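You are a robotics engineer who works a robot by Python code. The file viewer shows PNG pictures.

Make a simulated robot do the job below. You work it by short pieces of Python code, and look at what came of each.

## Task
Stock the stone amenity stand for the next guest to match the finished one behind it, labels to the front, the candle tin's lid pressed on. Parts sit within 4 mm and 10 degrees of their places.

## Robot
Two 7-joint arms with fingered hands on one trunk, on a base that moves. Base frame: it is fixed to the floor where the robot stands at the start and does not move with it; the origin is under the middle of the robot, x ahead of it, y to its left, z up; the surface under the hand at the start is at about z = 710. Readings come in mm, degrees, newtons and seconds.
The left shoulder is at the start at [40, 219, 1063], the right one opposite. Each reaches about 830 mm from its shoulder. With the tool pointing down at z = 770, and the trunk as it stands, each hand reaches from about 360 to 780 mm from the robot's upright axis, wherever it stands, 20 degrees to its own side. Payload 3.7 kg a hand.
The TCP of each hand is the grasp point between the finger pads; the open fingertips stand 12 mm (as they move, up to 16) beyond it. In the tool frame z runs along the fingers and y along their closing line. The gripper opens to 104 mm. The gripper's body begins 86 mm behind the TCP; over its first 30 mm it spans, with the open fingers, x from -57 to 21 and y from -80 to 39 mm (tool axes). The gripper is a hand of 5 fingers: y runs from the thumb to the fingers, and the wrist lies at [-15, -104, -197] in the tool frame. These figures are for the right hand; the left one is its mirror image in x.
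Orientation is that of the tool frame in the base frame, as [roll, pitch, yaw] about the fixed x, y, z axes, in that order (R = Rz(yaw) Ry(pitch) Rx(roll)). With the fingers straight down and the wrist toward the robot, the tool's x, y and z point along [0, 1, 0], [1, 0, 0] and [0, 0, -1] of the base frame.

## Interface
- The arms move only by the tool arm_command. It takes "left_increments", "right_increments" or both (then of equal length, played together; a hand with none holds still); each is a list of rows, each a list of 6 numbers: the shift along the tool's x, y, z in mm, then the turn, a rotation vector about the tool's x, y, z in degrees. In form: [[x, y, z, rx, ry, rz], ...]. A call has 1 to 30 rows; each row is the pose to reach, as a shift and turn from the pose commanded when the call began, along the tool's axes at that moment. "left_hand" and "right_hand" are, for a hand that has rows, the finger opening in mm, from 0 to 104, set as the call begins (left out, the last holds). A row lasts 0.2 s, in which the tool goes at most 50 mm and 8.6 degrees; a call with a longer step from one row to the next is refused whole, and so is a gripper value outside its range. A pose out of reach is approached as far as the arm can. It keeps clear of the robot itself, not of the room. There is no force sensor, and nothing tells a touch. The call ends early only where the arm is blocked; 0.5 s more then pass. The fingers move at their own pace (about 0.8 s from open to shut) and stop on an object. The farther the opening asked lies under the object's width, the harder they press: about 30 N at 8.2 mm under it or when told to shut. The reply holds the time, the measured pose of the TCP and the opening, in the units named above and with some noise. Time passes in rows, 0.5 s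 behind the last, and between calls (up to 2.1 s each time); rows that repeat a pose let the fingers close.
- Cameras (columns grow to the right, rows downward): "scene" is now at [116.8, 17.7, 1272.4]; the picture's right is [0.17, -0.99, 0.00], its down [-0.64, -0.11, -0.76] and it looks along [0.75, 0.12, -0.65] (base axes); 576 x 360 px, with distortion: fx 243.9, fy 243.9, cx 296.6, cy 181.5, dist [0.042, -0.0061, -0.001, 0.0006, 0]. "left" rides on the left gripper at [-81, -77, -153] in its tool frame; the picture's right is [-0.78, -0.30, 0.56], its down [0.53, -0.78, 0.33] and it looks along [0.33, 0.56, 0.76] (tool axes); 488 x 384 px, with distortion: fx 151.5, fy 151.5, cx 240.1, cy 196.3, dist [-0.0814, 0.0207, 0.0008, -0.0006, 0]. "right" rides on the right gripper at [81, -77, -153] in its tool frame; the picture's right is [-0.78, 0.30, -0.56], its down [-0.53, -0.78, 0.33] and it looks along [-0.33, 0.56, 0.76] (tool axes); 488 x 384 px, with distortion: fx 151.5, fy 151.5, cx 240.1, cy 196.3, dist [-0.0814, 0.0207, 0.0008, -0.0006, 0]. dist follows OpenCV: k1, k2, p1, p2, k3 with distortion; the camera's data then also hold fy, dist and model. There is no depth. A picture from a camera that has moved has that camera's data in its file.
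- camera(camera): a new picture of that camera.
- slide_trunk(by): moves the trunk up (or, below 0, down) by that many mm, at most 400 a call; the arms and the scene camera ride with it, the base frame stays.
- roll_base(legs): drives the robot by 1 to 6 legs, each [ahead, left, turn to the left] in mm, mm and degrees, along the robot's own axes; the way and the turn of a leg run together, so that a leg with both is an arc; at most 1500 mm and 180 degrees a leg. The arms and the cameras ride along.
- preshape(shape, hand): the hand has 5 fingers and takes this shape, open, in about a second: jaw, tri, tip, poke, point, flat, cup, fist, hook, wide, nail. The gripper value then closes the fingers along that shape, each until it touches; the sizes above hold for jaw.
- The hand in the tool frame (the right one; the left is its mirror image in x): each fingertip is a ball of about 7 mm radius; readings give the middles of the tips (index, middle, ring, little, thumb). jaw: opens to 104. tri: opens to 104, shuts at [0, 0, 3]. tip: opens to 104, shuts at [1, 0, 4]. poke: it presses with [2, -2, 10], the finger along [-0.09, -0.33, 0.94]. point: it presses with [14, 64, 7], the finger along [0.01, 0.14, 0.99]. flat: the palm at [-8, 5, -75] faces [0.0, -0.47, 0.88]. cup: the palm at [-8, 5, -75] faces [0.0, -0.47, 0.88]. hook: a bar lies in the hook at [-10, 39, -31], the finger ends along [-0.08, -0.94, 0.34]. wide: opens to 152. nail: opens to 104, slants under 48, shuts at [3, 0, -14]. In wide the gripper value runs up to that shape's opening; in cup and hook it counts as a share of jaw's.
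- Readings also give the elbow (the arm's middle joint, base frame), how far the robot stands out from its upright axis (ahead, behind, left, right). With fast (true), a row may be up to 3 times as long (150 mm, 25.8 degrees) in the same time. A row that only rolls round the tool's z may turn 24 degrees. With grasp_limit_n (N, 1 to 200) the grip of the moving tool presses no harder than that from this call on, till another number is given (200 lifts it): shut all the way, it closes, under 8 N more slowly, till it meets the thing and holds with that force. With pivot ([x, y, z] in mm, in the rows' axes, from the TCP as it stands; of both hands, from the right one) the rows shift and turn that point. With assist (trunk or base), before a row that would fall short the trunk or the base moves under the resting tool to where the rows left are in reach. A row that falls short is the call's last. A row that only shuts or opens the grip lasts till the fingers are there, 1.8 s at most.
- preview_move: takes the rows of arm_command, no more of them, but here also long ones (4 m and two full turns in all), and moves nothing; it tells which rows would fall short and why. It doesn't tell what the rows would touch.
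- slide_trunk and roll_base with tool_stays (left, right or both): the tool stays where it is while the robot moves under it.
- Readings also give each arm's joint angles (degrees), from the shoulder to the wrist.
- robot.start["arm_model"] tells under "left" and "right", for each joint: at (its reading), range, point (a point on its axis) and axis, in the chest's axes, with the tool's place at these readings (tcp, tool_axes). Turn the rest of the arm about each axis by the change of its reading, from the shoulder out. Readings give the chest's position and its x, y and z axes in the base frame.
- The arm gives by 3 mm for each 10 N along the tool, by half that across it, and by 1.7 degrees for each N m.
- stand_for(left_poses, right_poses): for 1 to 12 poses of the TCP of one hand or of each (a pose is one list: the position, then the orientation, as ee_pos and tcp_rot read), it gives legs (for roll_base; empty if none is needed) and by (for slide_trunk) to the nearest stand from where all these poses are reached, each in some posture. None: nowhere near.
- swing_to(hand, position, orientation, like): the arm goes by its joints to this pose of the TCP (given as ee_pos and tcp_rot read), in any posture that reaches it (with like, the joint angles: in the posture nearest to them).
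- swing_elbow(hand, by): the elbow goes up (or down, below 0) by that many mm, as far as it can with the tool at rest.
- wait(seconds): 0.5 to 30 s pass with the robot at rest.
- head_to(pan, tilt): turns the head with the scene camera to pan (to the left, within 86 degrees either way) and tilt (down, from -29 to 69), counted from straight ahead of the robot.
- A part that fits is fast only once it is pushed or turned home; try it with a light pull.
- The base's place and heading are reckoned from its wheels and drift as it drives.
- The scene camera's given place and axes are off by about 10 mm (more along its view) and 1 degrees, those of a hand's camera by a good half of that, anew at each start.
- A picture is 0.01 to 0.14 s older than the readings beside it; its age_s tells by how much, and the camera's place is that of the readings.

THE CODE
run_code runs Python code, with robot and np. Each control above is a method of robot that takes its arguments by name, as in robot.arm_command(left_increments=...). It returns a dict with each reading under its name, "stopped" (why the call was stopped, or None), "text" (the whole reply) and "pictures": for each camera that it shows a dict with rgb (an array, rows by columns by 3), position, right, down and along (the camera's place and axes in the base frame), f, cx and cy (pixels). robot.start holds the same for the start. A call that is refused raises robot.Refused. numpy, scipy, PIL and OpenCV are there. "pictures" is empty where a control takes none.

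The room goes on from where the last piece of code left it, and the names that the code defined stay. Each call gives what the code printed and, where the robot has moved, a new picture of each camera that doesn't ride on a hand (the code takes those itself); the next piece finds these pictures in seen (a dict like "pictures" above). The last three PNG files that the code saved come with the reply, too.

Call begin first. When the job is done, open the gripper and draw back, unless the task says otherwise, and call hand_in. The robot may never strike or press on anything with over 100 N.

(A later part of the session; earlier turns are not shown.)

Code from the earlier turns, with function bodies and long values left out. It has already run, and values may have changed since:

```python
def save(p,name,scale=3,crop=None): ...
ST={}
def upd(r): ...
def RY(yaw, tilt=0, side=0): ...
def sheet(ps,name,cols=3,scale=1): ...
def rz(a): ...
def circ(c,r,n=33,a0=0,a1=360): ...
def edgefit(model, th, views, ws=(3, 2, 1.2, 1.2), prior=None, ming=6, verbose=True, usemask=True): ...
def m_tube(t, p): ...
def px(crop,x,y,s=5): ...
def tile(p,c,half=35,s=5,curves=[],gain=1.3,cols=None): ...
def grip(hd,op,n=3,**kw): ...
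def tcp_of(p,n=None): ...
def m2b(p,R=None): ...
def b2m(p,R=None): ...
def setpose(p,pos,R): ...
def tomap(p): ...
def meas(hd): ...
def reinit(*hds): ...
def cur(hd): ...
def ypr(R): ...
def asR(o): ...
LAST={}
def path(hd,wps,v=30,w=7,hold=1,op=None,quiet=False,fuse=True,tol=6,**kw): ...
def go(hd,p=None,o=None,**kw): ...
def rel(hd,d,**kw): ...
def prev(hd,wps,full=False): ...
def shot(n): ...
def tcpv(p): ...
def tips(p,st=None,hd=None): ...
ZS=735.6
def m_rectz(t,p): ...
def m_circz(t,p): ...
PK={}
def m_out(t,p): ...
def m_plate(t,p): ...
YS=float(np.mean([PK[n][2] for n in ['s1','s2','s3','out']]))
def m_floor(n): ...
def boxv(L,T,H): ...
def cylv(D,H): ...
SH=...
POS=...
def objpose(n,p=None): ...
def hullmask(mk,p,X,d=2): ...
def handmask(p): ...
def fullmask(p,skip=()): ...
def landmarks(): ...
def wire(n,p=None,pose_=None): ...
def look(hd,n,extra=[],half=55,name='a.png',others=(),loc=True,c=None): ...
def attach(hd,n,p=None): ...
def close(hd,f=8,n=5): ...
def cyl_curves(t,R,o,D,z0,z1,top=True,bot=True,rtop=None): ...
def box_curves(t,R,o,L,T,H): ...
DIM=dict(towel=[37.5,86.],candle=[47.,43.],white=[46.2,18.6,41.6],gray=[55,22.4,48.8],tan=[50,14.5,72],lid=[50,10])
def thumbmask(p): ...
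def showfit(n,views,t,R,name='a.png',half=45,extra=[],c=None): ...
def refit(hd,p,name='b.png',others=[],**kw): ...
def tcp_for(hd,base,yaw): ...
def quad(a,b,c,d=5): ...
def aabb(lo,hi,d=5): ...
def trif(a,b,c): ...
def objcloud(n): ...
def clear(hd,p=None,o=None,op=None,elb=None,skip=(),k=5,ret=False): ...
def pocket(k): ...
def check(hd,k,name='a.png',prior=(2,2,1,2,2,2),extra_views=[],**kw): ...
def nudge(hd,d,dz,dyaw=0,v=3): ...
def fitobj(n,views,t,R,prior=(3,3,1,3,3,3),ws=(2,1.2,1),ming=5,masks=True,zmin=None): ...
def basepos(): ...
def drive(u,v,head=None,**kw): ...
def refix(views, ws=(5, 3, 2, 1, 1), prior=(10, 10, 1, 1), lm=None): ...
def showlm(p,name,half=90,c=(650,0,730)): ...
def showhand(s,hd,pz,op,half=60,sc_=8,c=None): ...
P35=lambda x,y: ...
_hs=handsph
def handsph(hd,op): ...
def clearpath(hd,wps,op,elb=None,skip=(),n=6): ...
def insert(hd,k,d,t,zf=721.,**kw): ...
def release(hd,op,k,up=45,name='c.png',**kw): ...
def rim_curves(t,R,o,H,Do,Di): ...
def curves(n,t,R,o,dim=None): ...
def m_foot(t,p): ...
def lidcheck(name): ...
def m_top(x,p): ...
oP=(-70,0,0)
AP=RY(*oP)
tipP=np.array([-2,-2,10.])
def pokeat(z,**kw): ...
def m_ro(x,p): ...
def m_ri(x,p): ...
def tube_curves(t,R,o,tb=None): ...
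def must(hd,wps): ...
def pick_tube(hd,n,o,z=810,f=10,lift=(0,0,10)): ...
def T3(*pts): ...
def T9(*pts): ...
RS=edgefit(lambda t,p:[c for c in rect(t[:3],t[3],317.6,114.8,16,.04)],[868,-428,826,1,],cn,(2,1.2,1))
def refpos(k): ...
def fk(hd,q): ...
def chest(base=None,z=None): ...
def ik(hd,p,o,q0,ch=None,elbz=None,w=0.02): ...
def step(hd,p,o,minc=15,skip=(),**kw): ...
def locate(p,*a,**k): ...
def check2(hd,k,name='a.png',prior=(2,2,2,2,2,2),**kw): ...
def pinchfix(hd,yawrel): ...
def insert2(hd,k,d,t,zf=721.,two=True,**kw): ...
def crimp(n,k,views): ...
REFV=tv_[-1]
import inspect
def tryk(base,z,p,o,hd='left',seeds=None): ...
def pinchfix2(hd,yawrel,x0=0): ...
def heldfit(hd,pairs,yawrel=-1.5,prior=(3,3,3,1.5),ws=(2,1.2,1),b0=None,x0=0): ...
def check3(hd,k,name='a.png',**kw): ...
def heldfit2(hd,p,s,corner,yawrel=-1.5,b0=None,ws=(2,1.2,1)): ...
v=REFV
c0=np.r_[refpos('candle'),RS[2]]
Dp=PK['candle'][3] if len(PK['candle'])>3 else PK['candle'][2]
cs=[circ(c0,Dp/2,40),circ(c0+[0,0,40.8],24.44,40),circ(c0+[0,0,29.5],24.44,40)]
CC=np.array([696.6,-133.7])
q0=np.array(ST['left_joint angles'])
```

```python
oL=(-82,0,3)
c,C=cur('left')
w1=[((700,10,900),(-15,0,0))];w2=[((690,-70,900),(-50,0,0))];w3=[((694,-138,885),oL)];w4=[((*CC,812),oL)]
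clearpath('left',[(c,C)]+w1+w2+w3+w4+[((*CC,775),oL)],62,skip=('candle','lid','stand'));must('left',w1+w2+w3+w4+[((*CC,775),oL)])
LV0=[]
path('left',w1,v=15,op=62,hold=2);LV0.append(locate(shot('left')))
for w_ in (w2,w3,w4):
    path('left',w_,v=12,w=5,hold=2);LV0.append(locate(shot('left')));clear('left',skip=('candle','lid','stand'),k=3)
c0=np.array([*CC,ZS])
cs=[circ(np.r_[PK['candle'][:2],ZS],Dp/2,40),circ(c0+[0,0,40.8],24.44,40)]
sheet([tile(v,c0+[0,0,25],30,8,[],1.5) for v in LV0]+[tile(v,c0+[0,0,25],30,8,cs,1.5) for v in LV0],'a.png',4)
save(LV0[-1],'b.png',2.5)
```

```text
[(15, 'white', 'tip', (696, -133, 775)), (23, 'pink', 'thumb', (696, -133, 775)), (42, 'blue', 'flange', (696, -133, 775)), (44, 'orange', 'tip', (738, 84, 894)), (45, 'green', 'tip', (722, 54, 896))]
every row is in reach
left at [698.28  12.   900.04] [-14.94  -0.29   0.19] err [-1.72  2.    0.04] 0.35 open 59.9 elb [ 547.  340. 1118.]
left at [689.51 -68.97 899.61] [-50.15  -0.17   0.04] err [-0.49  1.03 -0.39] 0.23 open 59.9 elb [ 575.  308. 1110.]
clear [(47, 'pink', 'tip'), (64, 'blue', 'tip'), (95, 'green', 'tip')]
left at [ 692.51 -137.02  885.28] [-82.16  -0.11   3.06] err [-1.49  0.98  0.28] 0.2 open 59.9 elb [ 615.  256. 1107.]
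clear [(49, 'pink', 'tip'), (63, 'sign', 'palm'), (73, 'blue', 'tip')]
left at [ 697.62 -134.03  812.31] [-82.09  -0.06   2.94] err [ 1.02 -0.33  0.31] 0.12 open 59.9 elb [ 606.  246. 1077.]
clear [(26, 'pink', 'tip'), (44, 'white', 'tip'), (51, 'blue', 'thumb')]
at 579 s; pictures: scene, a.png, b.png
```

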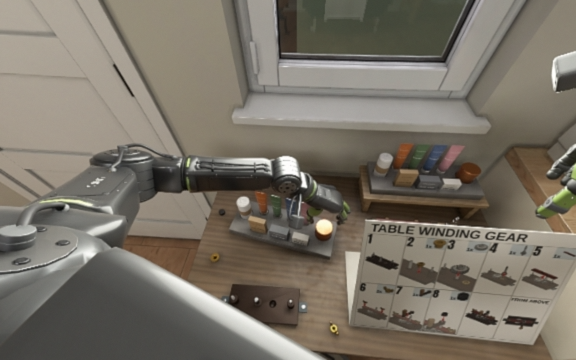

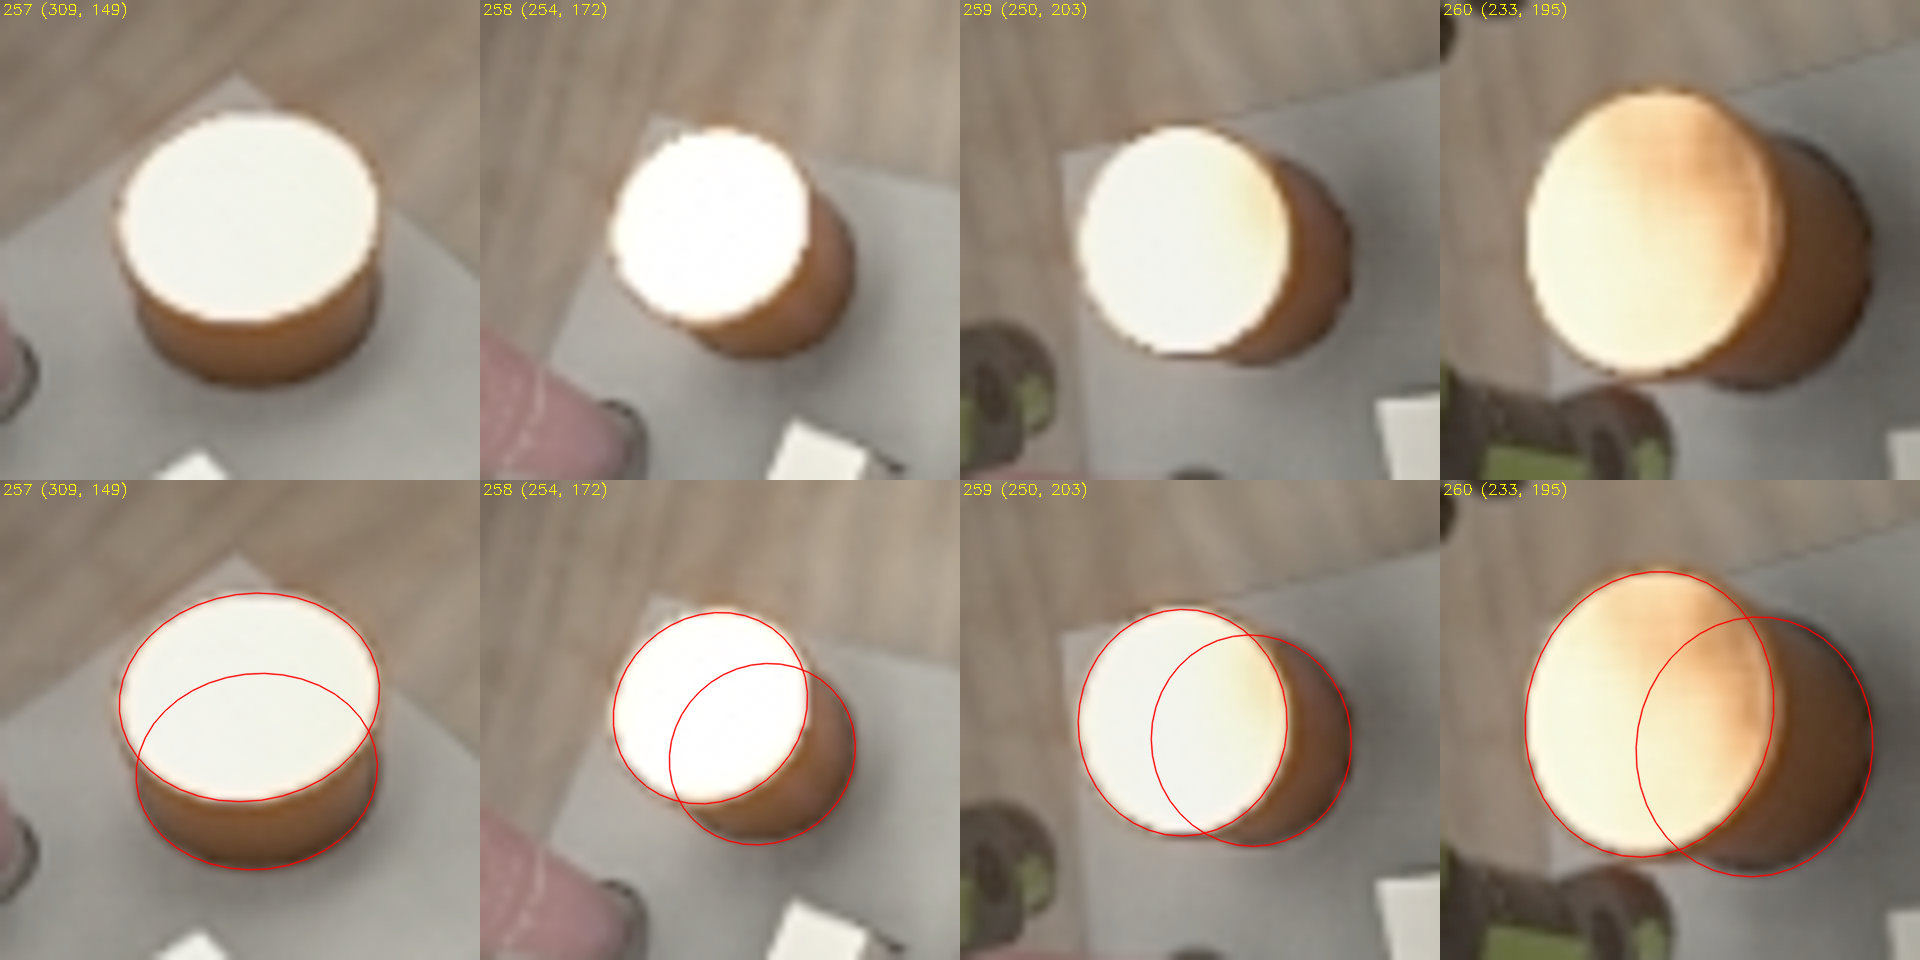

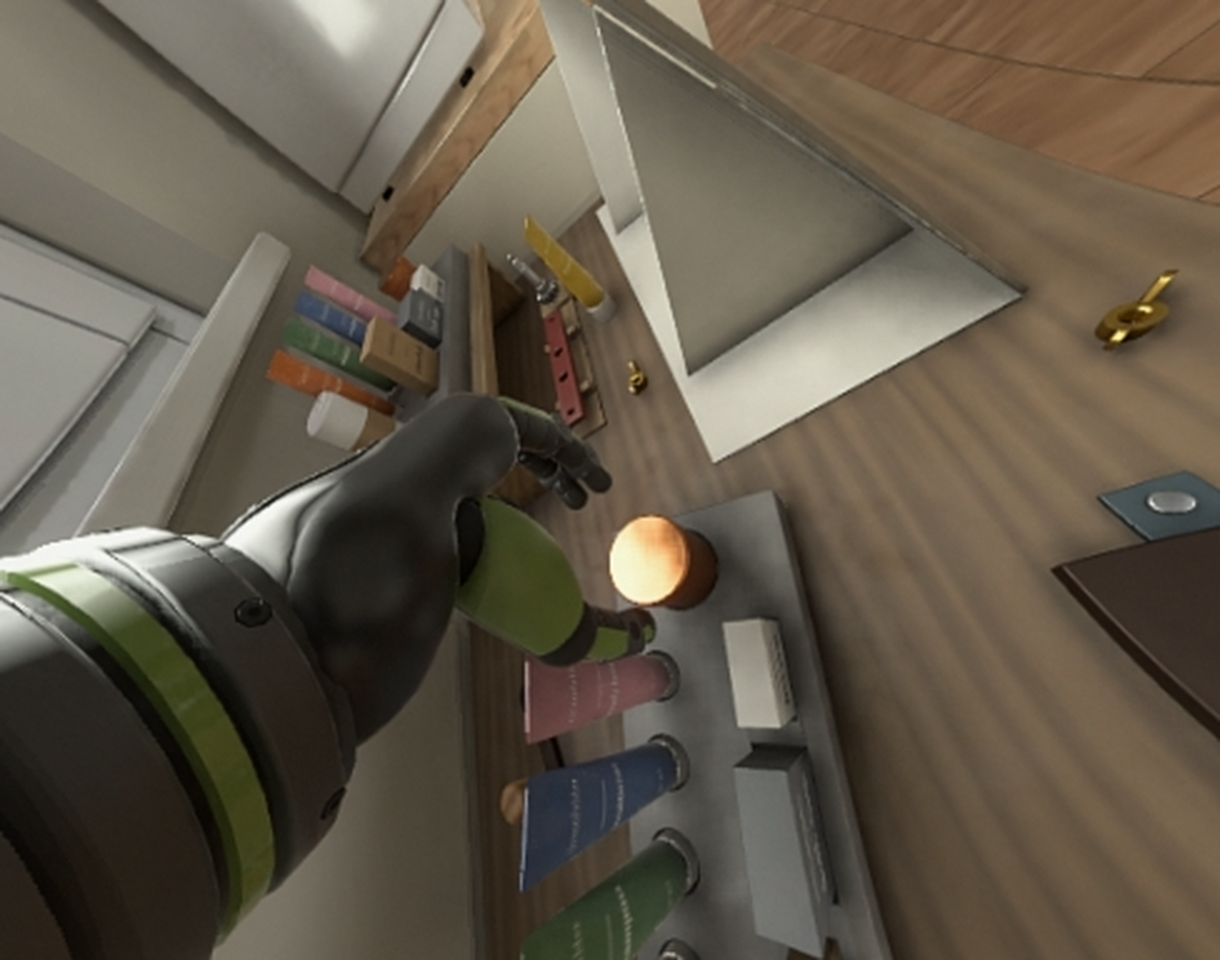

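```python
for v in LV0: v['mask']=handmask(v)
x=edgefit(m_top,[*CC,776.4,0,0,49],LV0,(1.5,1,1),prior=[3,3,3,3,3,2]);XL0=x
a,A=tcpv(LV0[-1]);d=CC-a[:2];print(a,d)
nudge('left',d*.7,790-a[2],v=6)
p=locate(shot('left'));a,A=tcpv(p);d=CC-a[:2];print(a,d)
nudge('left',d*.7,775.3-a[2],v=4)
p=locate(shot('left'));a,A=tcpv(p);d=CC-a[:2];print(a,d,np.round(tips(p),1));clear('left',skip=('candle','lid','stand'),k=3)
s=shot('scene')
sheet([tile(p,c0+[0,0,35],50,6,[],1.4),tile(s,c0+[0,0,35],30,10,[],1.4)],'a.png',2);PA=p
```

```text
[ 696.93 -134.32  775.15   -0.27   -1.34   48.3 ] n 160 med 0.14
[ 698.59 -134.56  811.12] [-1.99  0.86]
left at [ 695.07 -133.97  791.14] [-82.07  -0.02   3.01] err [-0.4  -0.79  0.19] 0.05 open 59.9 elb [ 605.  241. 1067.]
[ 695.68 -133.96  791.46] [0.92 0.26]
left at [ 695.63 -134.38  774.13] [-82.08  -0.04   2.98] err [-0.48 -1.37 -0.66] 0.06 open 59.9 elb [ 597.  237. 1061.]
[ 696.36 -134.51  773.95] [0.24 0.81] [[ 694.4 -173.5  768.8]
 [ 711.2 -170.6  770.5]
 [ 716.9 -125.1  831.3]
 [ 728.  -122.6  837. ]
 [ 691.1  -96.1  770.6]]
clear [(15, 'white', 'tip'), (23, 'pink', 'thumb'), (42, 'blue', 'flange')]
at 582 s; pictures: scene, a.png
```

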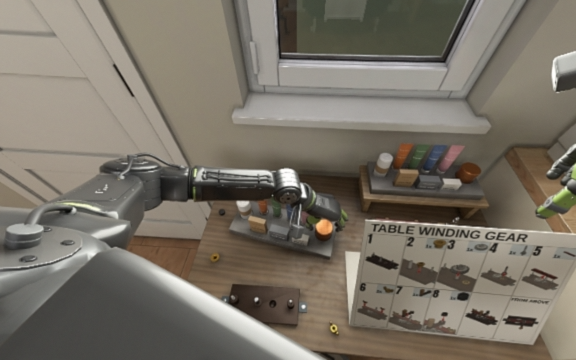

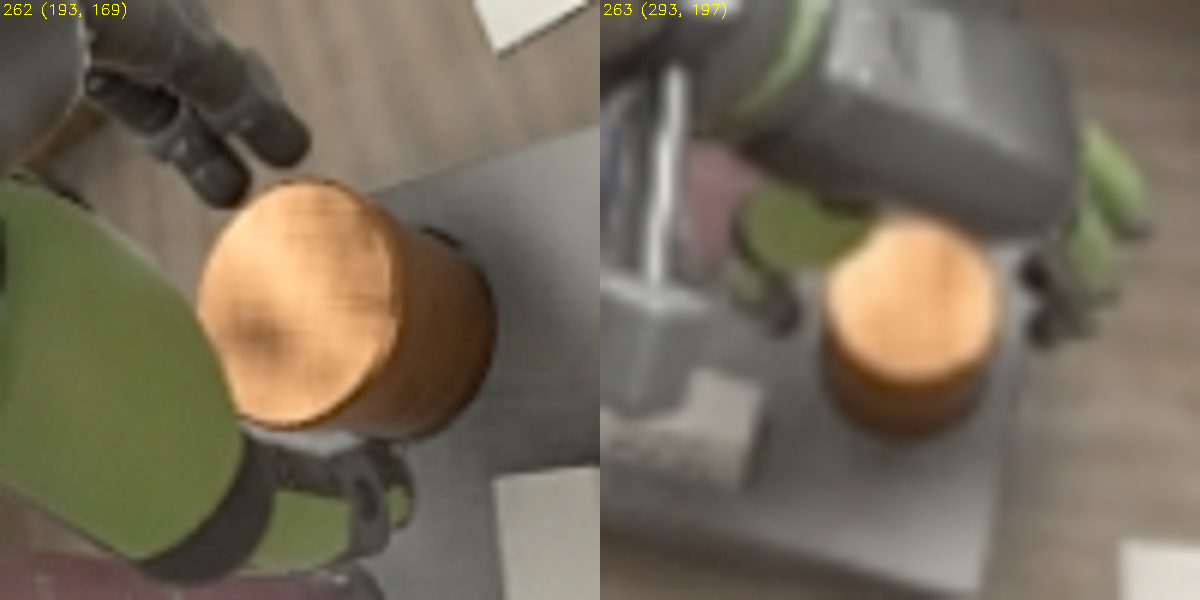

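```python
nudge('left',(0.2,0.5),0.7)
grip('left',54,2)
close('left',8)
PS=[(locate(shot('left')),shot('scene'))]
P0=cur('left')[0].copy();print(np.round(tips(PS[0][0]),1))
for dz in (6,6):
    rel('left',(0,0,dz),v=2,fuse=False,hold=2);PS.append((locate(shot('left')),shot('scene')));print(tcpv(PS[-1][0])[0])
sheet([tile(a_,c0+[0,0,25],36,8,[],1.6) for a_,b_ in PS]+[tile(b_,c0+[0,0,25],18,16,[],1.6) for a_,b_ in PS],'a.png',3)
```

```text
left at [ 696.83 -133.08  774.55] [-82.05  -0.01   2.97] err [ 0.52 -0.58 -0.95] 0.04 open 59.9 elb [ 601.  238. 1063.]
open 44.2 [[-8.3, 30.0, 5.2], [9.3, 29.2, 4.0], [-0.7, -31.1, 3.0]]
[[ 693.3 -164.2  770.5]
 [ 710.6 -160.9  772.6]
 [ 716.9 -123.3  839.9]
 [ 728.1 -121.8  846.3]
 [ 692.2 -102.6  773. ]]
left at [ 696.87 -132.16  782.  ] [-82.07  -0.     2.99] err [0.56 0.34 0.51] 0.05 open 44.2 elb [ 596.  241. 1064.]
[ 696.54 -133.33  782.16]
left at [ 696.69 -132.73  787.43] [-82.02   0.01   2.9 ] err [ 0.38 -0.23 -0.07] 0.09 open 44.2 elb [ 600.  240. 1066.]
[ 696.81 -133.73  786.06]
at 587 s; pictures: scene, a.png
```

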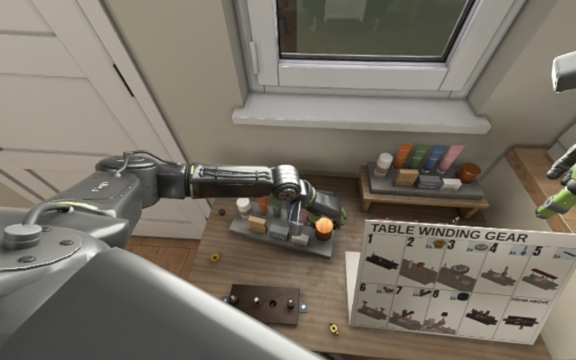

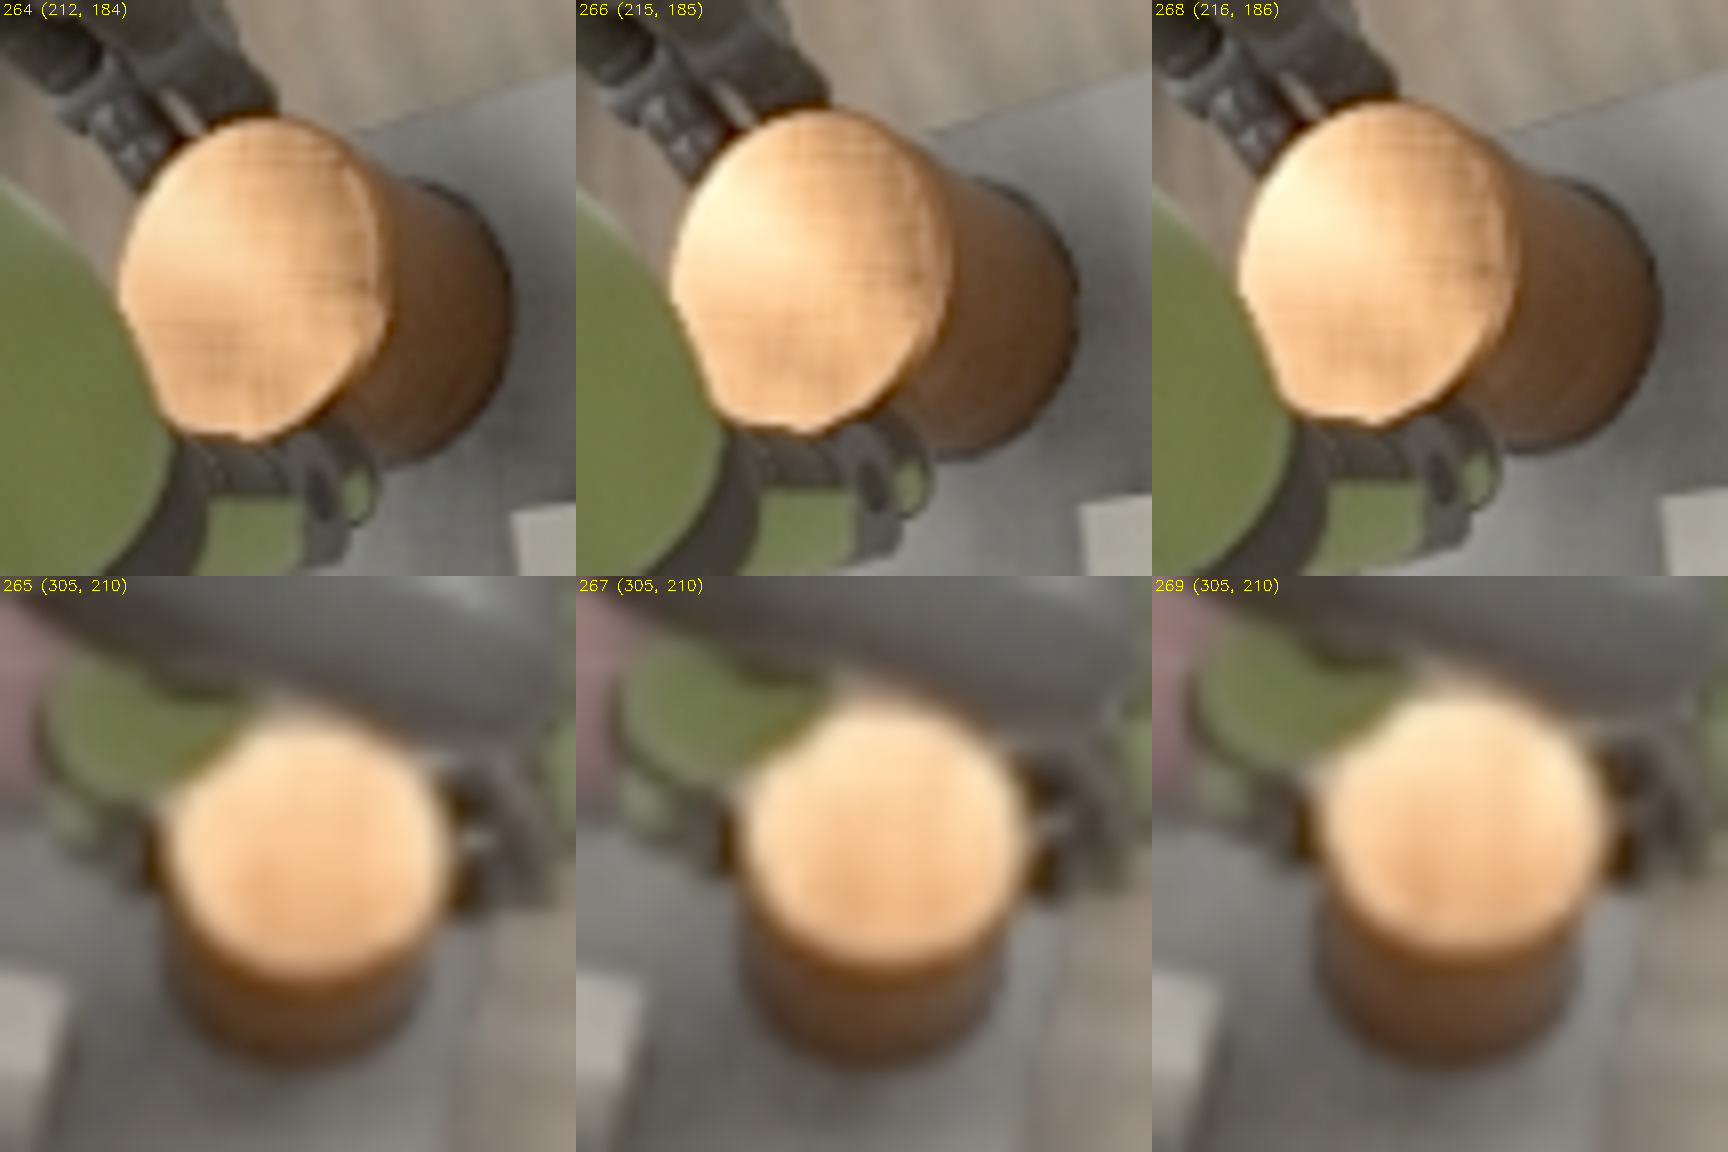

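```python
rel('left',(0,0,6),v=2,fuse=False,hold=2);PS.append((locate(shot('left')),shot('scene')));print(tcpv(PS[-1][0])[0])
hl=tcpv(PS[-1][0])[0][2]-775.5
pp=PS[-1][0]
cs=[circ([*CC,720.7+hl],23.2,40),circ(np.r_[PK['candle'][:2],ZS],Dp/2,40)]
sheet([tile(a_,c0+[0,0,20],30,9.6,[],2) for a_,b_ in (PS[0],PS[-1])]+[tile(pp,c0+[0,0,20],30,9.6,cs,2)]+[tile(b_,c0+[0,0,25],18,16,[],2) for a_,b_ in (PS[0],PS[-1])],'a.png',3)
```

```text
left at [ 696.88 -133.22  793.05] [-82.14   0.01   2.94] err [ 0.57 -0.72 -0.45] 0.13 open 44.2 elb [ 601.  241. 1070.]
[ 697.3  -133.93  792.73]
at 589 s; pictures: scene, a.png
```

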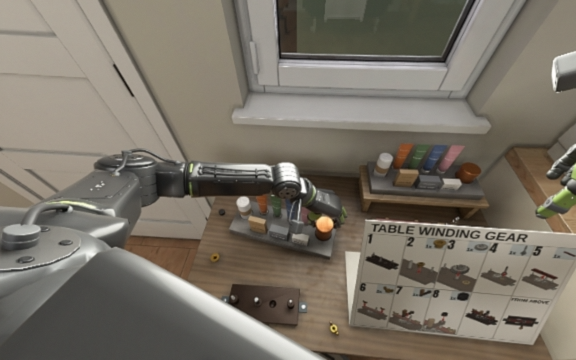

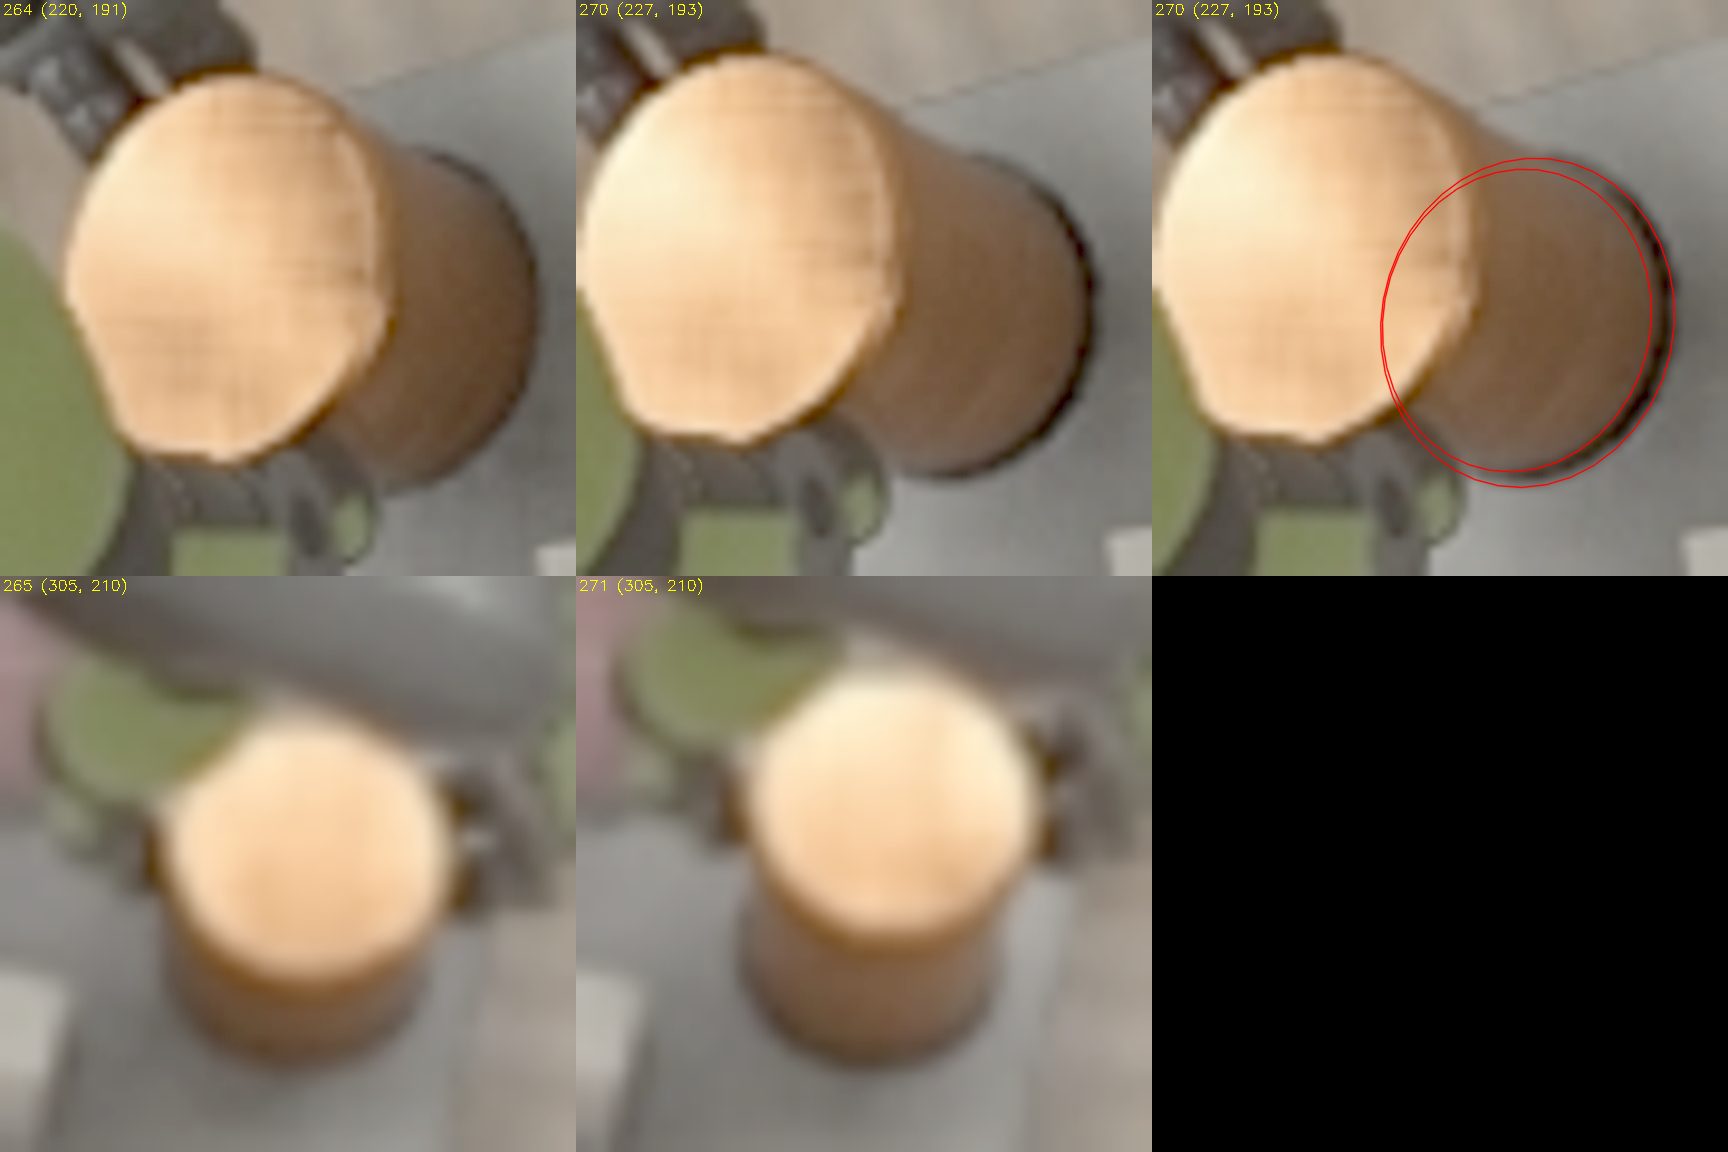

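```python
a,A=tcpv(pp);d=PK['candle'][:2]-a[:2];print(d)
nudge('left',d*.4,-7,v=2)
p=locate(shot('left'));a,A=tcpv(p);d=PK['candle'][:2]-a[:2];print(a,d)
assert LAST['e'][2]<2.5
nudge('left',d*.3,-6,v=2)
p=locate(shot('left'));a,A=tcpv(p);d=PK['candle'][:2]-a[:2];print(a,d)
assert LAST['e'][2]<2.5
nudge('left',d*.3,P0[2]-0.8-cur('left')[0][2],v=2)
p=locate(shot('left'));a,A=tcpv(p);d=PK['candle'][:2]-a[:2];print(a,d)
cs=[circ([*CC,776.0],24.44,40),circ(np.r_[PK['candle'][:2],ZS],Dp/2,40)]
sheet([tile(PS[0][0],c0+[0,0,20],30,9.6,cs,1.7),tile(p,c0+[0,0,20],30,9.6,cs,1.7),tile(shot('scene'),c0+[0,0,25],18,16,[],2)],'a.png',3)
```

```text
[-1.06  0.24]
left at [ 696.64 -133.54  787.45] [-82.07   0.02   2.94] err [ 0.75 -1.13  0.96] 0.07 open 44.2 elb [ 600.  242. 1066.]
[ 696.85 -133.77  787.25] [-0.61  0.08]
left at [ 695.51 -134.85  782.03] [-82.08   0.01   3.  ] err [-0.18 -2.47  1.54] 0.06 open 44.6 elb [ 596.  240. 1063.]
[ 695.56 -134.45  780.66] [0.67 0.76]
left at [ 695.96 -133.92  775.02] [-82.07   0.1    3.05] err [ 0.06 -1.76  0.33] 0.14 open 45.0 elb [ 598.  239. 1065.]
[ 696.05 -134.08  774.72] [0.18 0.39]
at 592 s; pictures: scene, a.png
```

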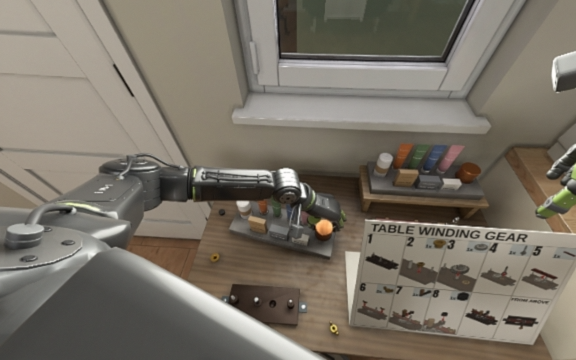

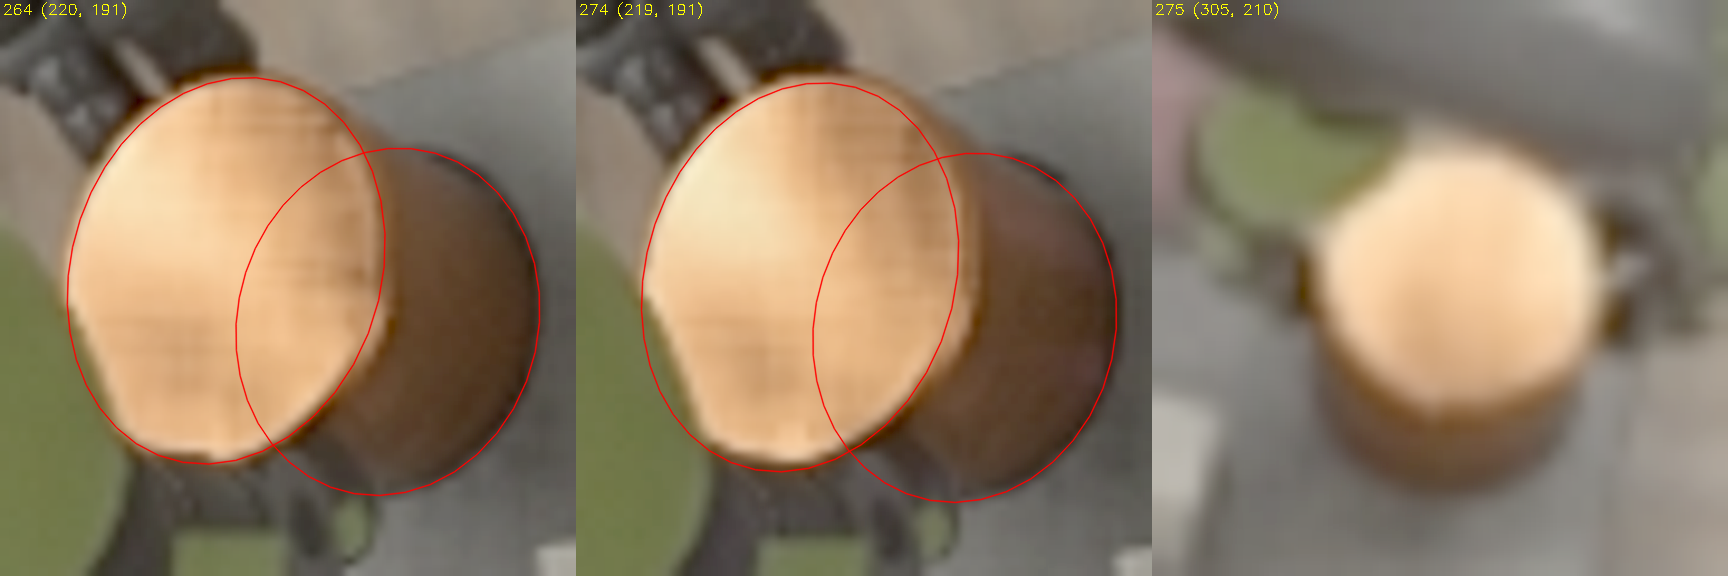

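```python
grip('left',50,2);grip('left',61,3)
rel('left',(0,0,36),v=6,fuse=False,hold=2);pB=locate(shot('left'))
go('left',(694,-138,885),oL,v=12,hold=2);pB2=locate(shot('left'))
for v in (pB,pB2): v['mask']=handmask(v)
xb=edgefit(m_top,XL0,[pB,pB2],(1.5,1,1),prior=[3,3,.5,1,1,.3])
upd(robot.preshape(shape='poke',hand='left'));upd(robot.wait(seconds=.5));reinit('left')
print(ST['left_fingertips'],ST['left_opening'],cur('left'))
oP=(-80,0,0);AP=RY(*oP);CC=xb[:2].copy()
pokeat(830,v=12,hold=2)
p=locate(shot('left'));a,A=tcpv(p);print(a+A@tipP,np.round(tips(p),1))
save(p,'a.png',2.5)
```

```text
left at [ 696.19 -133.    811.16] [-82.05  -0.01   3.07] err [ 0.29 -0.85  0.47] 0.09 open 60.0 elb [ 605.  246. 1076.]
left at [ 694.75 -138.27  884.62] [-82.08  -0.01   3.05] err [ 0.75 -0.27 -0.38] 0.1 open 60.0 elb [ 619.  250. 1102.]
[ 696.6  -134.38  775.56   -0.71   -0.69   47.96] n 80 med 0.113
[[-1.8, 0.7, 2.7], [9.2, -4.2, -46.9], [25.2, -6.6, -54.7], [37.1, -8.9, -61.4], [-6.6, -3.8, -40.8]] 0.0 (array([ 694.56, -138.31,  884.46]), array([[ 0.99,  0.14,  0.05],
       [ 0.14, -0.99,  0.01],
       [ 0.05, -0.  , -1.  ]]))
left at [ 698.73 -135.94  841.84] [-80.24   0.11   0.18] err [-0.19  0.06  1.84] 0.32 open 0.0 elb [ 607.  248. 1089.]
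[ 695.84 -135.42  831.81] [[ 695.7 -136.5  838.7]
 [ 706.3 -131.6  888.8]
 [ 721.6 -126.5  896.6]
 [ 732.9 -122.1  903.4]
 [ 691.4 -135.8  883.4]]
at 602 s; pictures: scene, a.png
```

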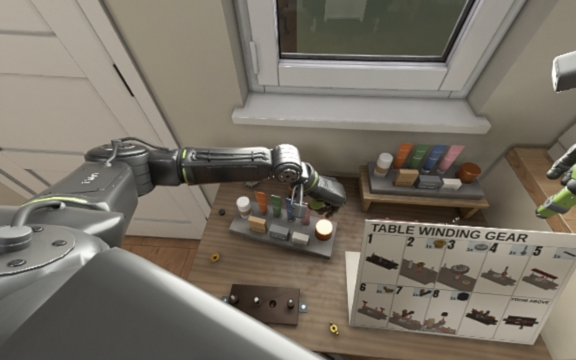

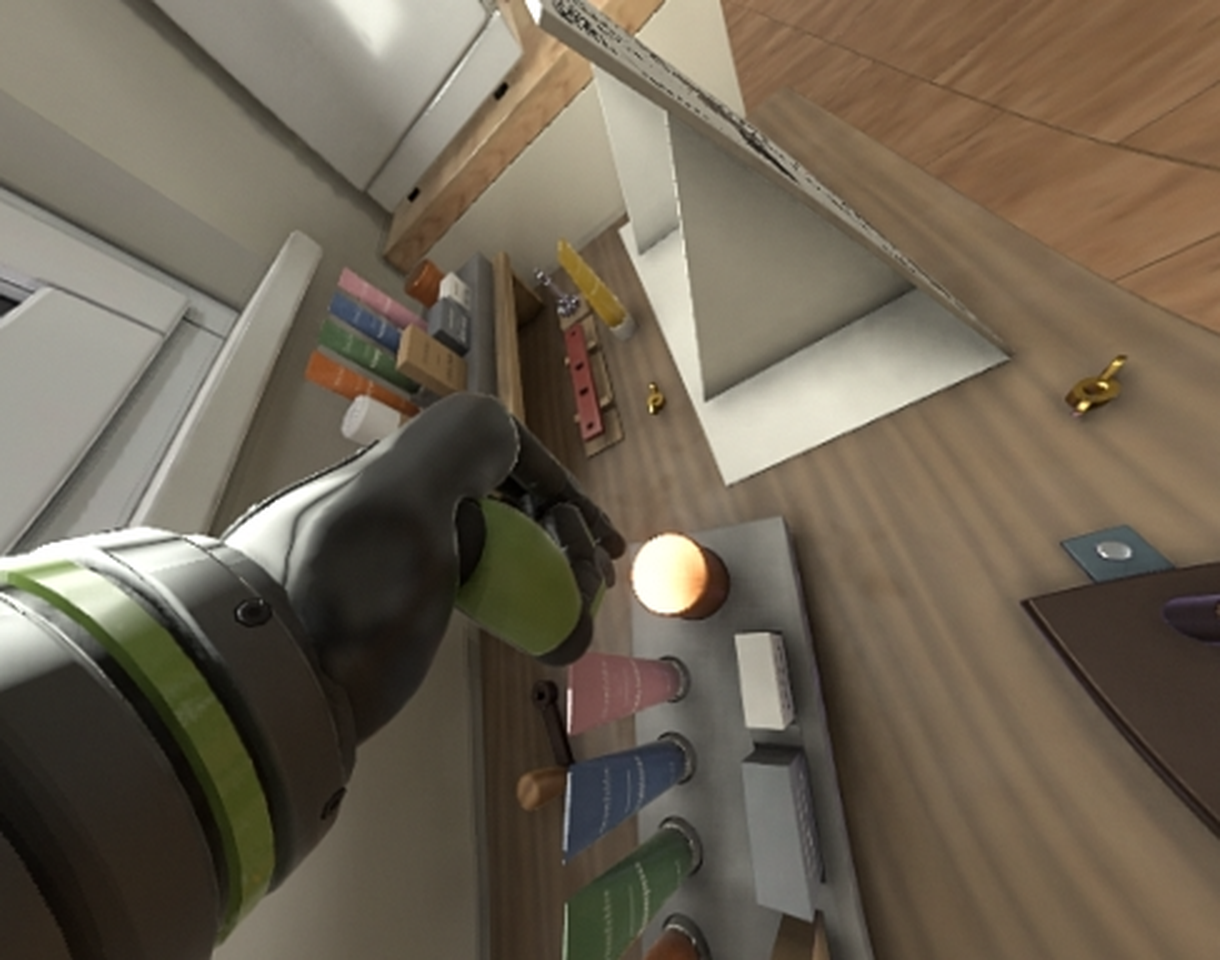

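```python
pokeat(784,v=6,hold=2)
p=locate(shot('left'));a,A=tcpv(p);tp=a+A@tipP;print(tp)
nudge('left',(CC-tp[:2])*.7,776.5-tp[2],v=2)
z0=cur('left')[0][2];ims=[tile(locate(shot('left')),c0+[0,0,35],45,6,[],1.5)]
for dz in (-6,-5,-4.5):
    rel('left',(0,0,dz),v=1.5,hold=2,fuse=False,tol=25);print('approx N',round(LAST['e'][2]/.3))
    if LAST['e'][2]>14.5: break
ims.append(tile(locate(shot('left')),c0+[0,0,35],45,6,[],1.5))
rel('left',(0,0,z0+8-cur('left')[0][2]),v=3,hold=2,fuse=False,tol=25)
pokeat(830,v=10,hold=2);pC=locate(shot('left'));ims.append(tile(pC,c0+[0,0,35],45,6,[],1.5))
go('left',(694,-138,885),oL,v=12,hold=2);pC2=locate(shot('left'))
for v in (pC,pC2): v['mask']=handmask(v)
xc=edgefit(m_top,xb,[pC,pC2],(1.5,1,1),prior=[3,3,.5,1,1,.3]);print(xb)
sheet(ims,'a.png',3)
```

```text
left at [ 698.1  -137.95  793.53] [-79.65  -0.01   0.08] err [-0.82 -1.94 -0.47] 0.36 open 0.0 elb [ 603.  235. 1066.]
[ 696.43 -137.52  782.12]
left at [ 697.81 -136.33  788.43] [-79.66  -0.02   0.09] err [-0.96 -1.87  0.21] 0.23 open 0.0 elb [ 598.  240. 1064.]
left at [ 697.98 -137.83  787.1 ] [-79.55   0.41   0.18] err [-0.79 -3.38  4.88] 0.55 open 0.0 elb [ 602.  237. 1065.]
approx N 16
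left at [ 698.52 -138.53  786.37] [-79.73   0.62  -0.12] err [-0.25 -4.07  9.15] 0.66 open 0.0 elb [ 605.  235. 1066.]
approx N 30
left at [ 700.51 -143.52  784.73] [-79.55   1.08   0.04] err [ 1.75 -9.07 12.  ] 1.13 open 0.0 elb [ 601.  232. 1065.]
approx N 40
left at [ 698.22 -134.83  795.72] [-79.62   0.03   0.04] err [-0.54 -0.37 -0.51] 0.26 open 0.0 elb [ 601.  241. 1070.]
left at [ 699.53 -137.44  838.43] [-79.69   0.03   0.11] err [ 0.61 -1.44 -1.57] 0.33 open 0.0 elb [ 610.  242. 1088.]
left at [ 694.44 -138.06  884.33] [-81.82   0.16   2.95] err [ 0.44 -0.06 -0.67] 0.24 open 0.0 elb [ 616.  254. 1104.]
[ 696.38 -134.03  775.73   -1.     -1.53   48.14] n 86 med 0.122
[ 696.6  -134.38  775.56   -0.71   -0.69   47.96]
at 614 s; pictures: scene, a.png
```

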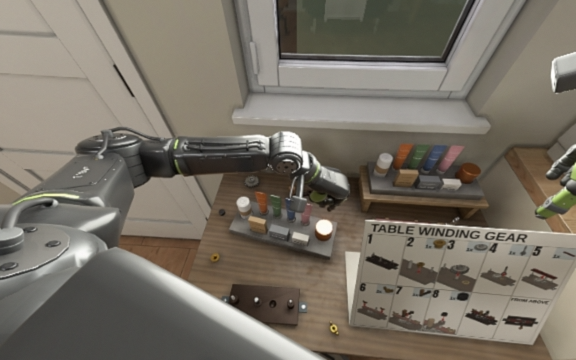

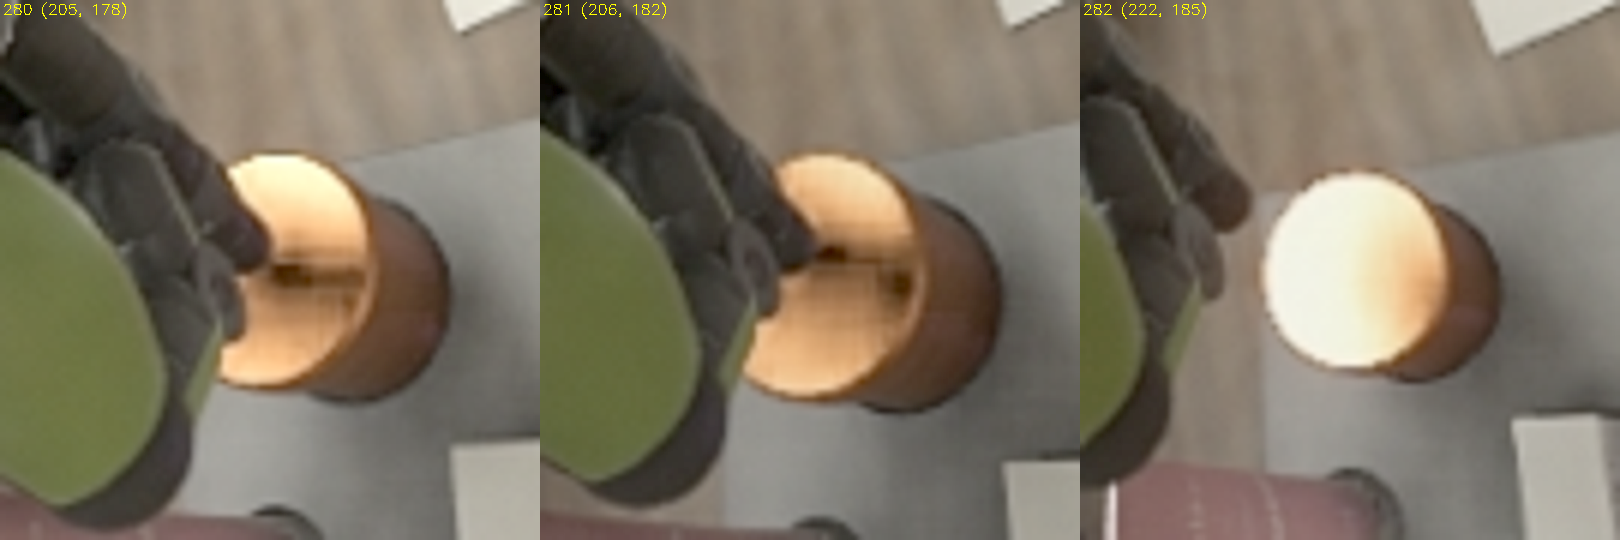

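```python
go('left',(690,-100,925),(-70,0,0),v=12)
upd(robot.preshape(shape='tri',hand='left'));upd(robot.wait(seconds=.5));reinit('left');grip('left',30,4)
FV=[]
for p_,o_ in [((700,-110,890),(-80,0,0)),((730,-40,890),(-30,0,0)),((690,20,890),(-10,10,0)),((810,40,885),(30,0,0)),((780,110,885),(-45,0,0)),((740,150,870),(-10,10,0))]:
    c,C=cur('left');clearpath('left',[(c,C),(p_,o_)],30);step('left',p_,o_,minc=25,v=18,w=6);FV.append(locate(shot('left')))
sheet(FV,'a.png',3,1.33)
```

```text
left at [689.59 -97.58 926.15] [-70.18  -0.14  -0.09] err [-0.41  2.42  1.15] 0.25 open 0.0 elb [ 600.  293. 1128.]
[(48, 'pink', 'tip', (700, -110, 890)), (64, 'blue', 'tip', (700, -110, 890)), (87, 'sign', 'palm', (700, -110, 890)), (100, 'green', 'tip', (700, -110, 890)), (103, 'lid', 'tip', (700, -110, 890))]
every row is in reach
left at [ 699.85 -111.52  890.29] [-79.58  -0.02  -0.02] err [-0.15 -1.52  0.29] 0.42 open 31.3 elb [ 607.  276. 1113.]
clear [(48, 'pink', 'tip'), (64, 'blue', 'tip'), (87, 'sign', 'palm'), (100, 'green', 'tip')]
[51.8, 52.3, -70.9, 111.7, 67.3, -50.1, -4.6]
[(37, 'pink', 'tip', (711, -82, 890)), (40, 'blue', 'tip', (730, -40, 890)), (53, 'green', 'tip', (730, -40, 890)), (86, 'orange', 'tip', (730, -40, 890)), (87, 'sign', 'palm', (699, -110, 890))]
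every row is in reach
left at [729.13 -39.89 888.48] [-29.86   0.22  -0.23] err [-0.87  0.11 -1.52] 0.35 open 31.3 elb [ 572.  308. 1100.]
clear [(38, 'pink', 'tip'), (39, 'blue', 'tip'), (53, 'green', 'tip'), (86, 'orange', 'tip')]
[39.4, 58.4, -62.3, 123.3, 30.3, -65.5, 55.8]
[(38, 'blue', 'tip', (721, -27, 889)), (38, 'pink', 'tip', (729, -39, 889)), (40, 'green', 'tip', (713, -15, 889)), (56, 'orange', 'tip', (697, 8, 889)), (80, 'tan', 'tip', (690, 20, 890))]
every row is in reach
left at [690.59  19.75 889.11] [-9.99  9.97 -0.32] err [ 0.59 -0.25 -0.89] 0.32 open 31.3 elb [ 529.  347. 1110.]
clear [(51, 'green', 'tip'), (54, 'blue', 'tip'), (55, 'orange', 'tip'), (78, 'pink', 'tip')]
[24.9, 66.3, -63.1, 137.7, 1.9, -76.5, 85.8]
[(35, 'green', 'tip', (762, 31, 886)), (37, 'orange', 'tip', (762, 31, 886)), (48, 'blue', 'tip', (714, 23, 888)), (61, 'sill', 'finger', (810, 40, 885)), (78, 'pink', 'tip', (690, 19, 889))]
every row is in reach
left at [810.61  40.71 885.61] [29.89  0.08 -0.19] err [0.61 0.71 0.61] 0.24 open 31.3 elb [ 584.  269. 1068.]
clear [(50, 'green', 'tip'), (51, 'orange', 'tip'), (61, 'sill', 'finger'), (70, 'blue', 'tip')]
[38.3, 47.9, -51.9, 108.4, 21.0, -98.5, 92.7]
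[(37, 'orange', 'tip', (798, 68, 885)), (48, 'green', 'tip', (804, 54, 885)), (61, 'sill', 'finger', (810, 40, 885)), (69, 'towel', 'tip', (786, 96, 885)), (70, 'blue', 'tip', (810, 40, 885))]
every row is in reach
left at [778.19 110.47 885.52] [-45.04  -0.18   0.1 ] err [-1.81  0.47  0.52] 0.21 open 31.3 elb [ 514.  382. 1187.]
clear [(44, 'orange', 'tip'), (69, 'towel', 'tip'), (73, 'green', 'tip'), (78, 'sill', 'palm')]
[32.7, 81.2, -56.5, 108.8, 71.7, -33.7, 4.4]
[(42, 'orange', 'tip', (771, 118, 882)), (56, 'towel', 'tip', (740, 150, 870)), (73, 'green', 'tip', (779, 110, 885)), (78, 'sill', 'palm', (779, 110, 885)), (90, 'tan', 'tip', (740, 150, 870))]
every row is in reach
left at [739.66 149.67 869.14] [-9.86 10.21 -0.02] err [-0.34 -0.33 -0.86] 0.25 open 31.3 elb [ 489.  395. 1214.]
clear [(56, 'towel', 'tip'), (61, 'orange', 'tip'), (89, 'tan', 'tip'), (104, 'green', 'tip')]
[14.3, 88.6, -58.1, 125.5, -1.0, -44.0, 96.8]
at 632 s; pictures: scene, a.png
```

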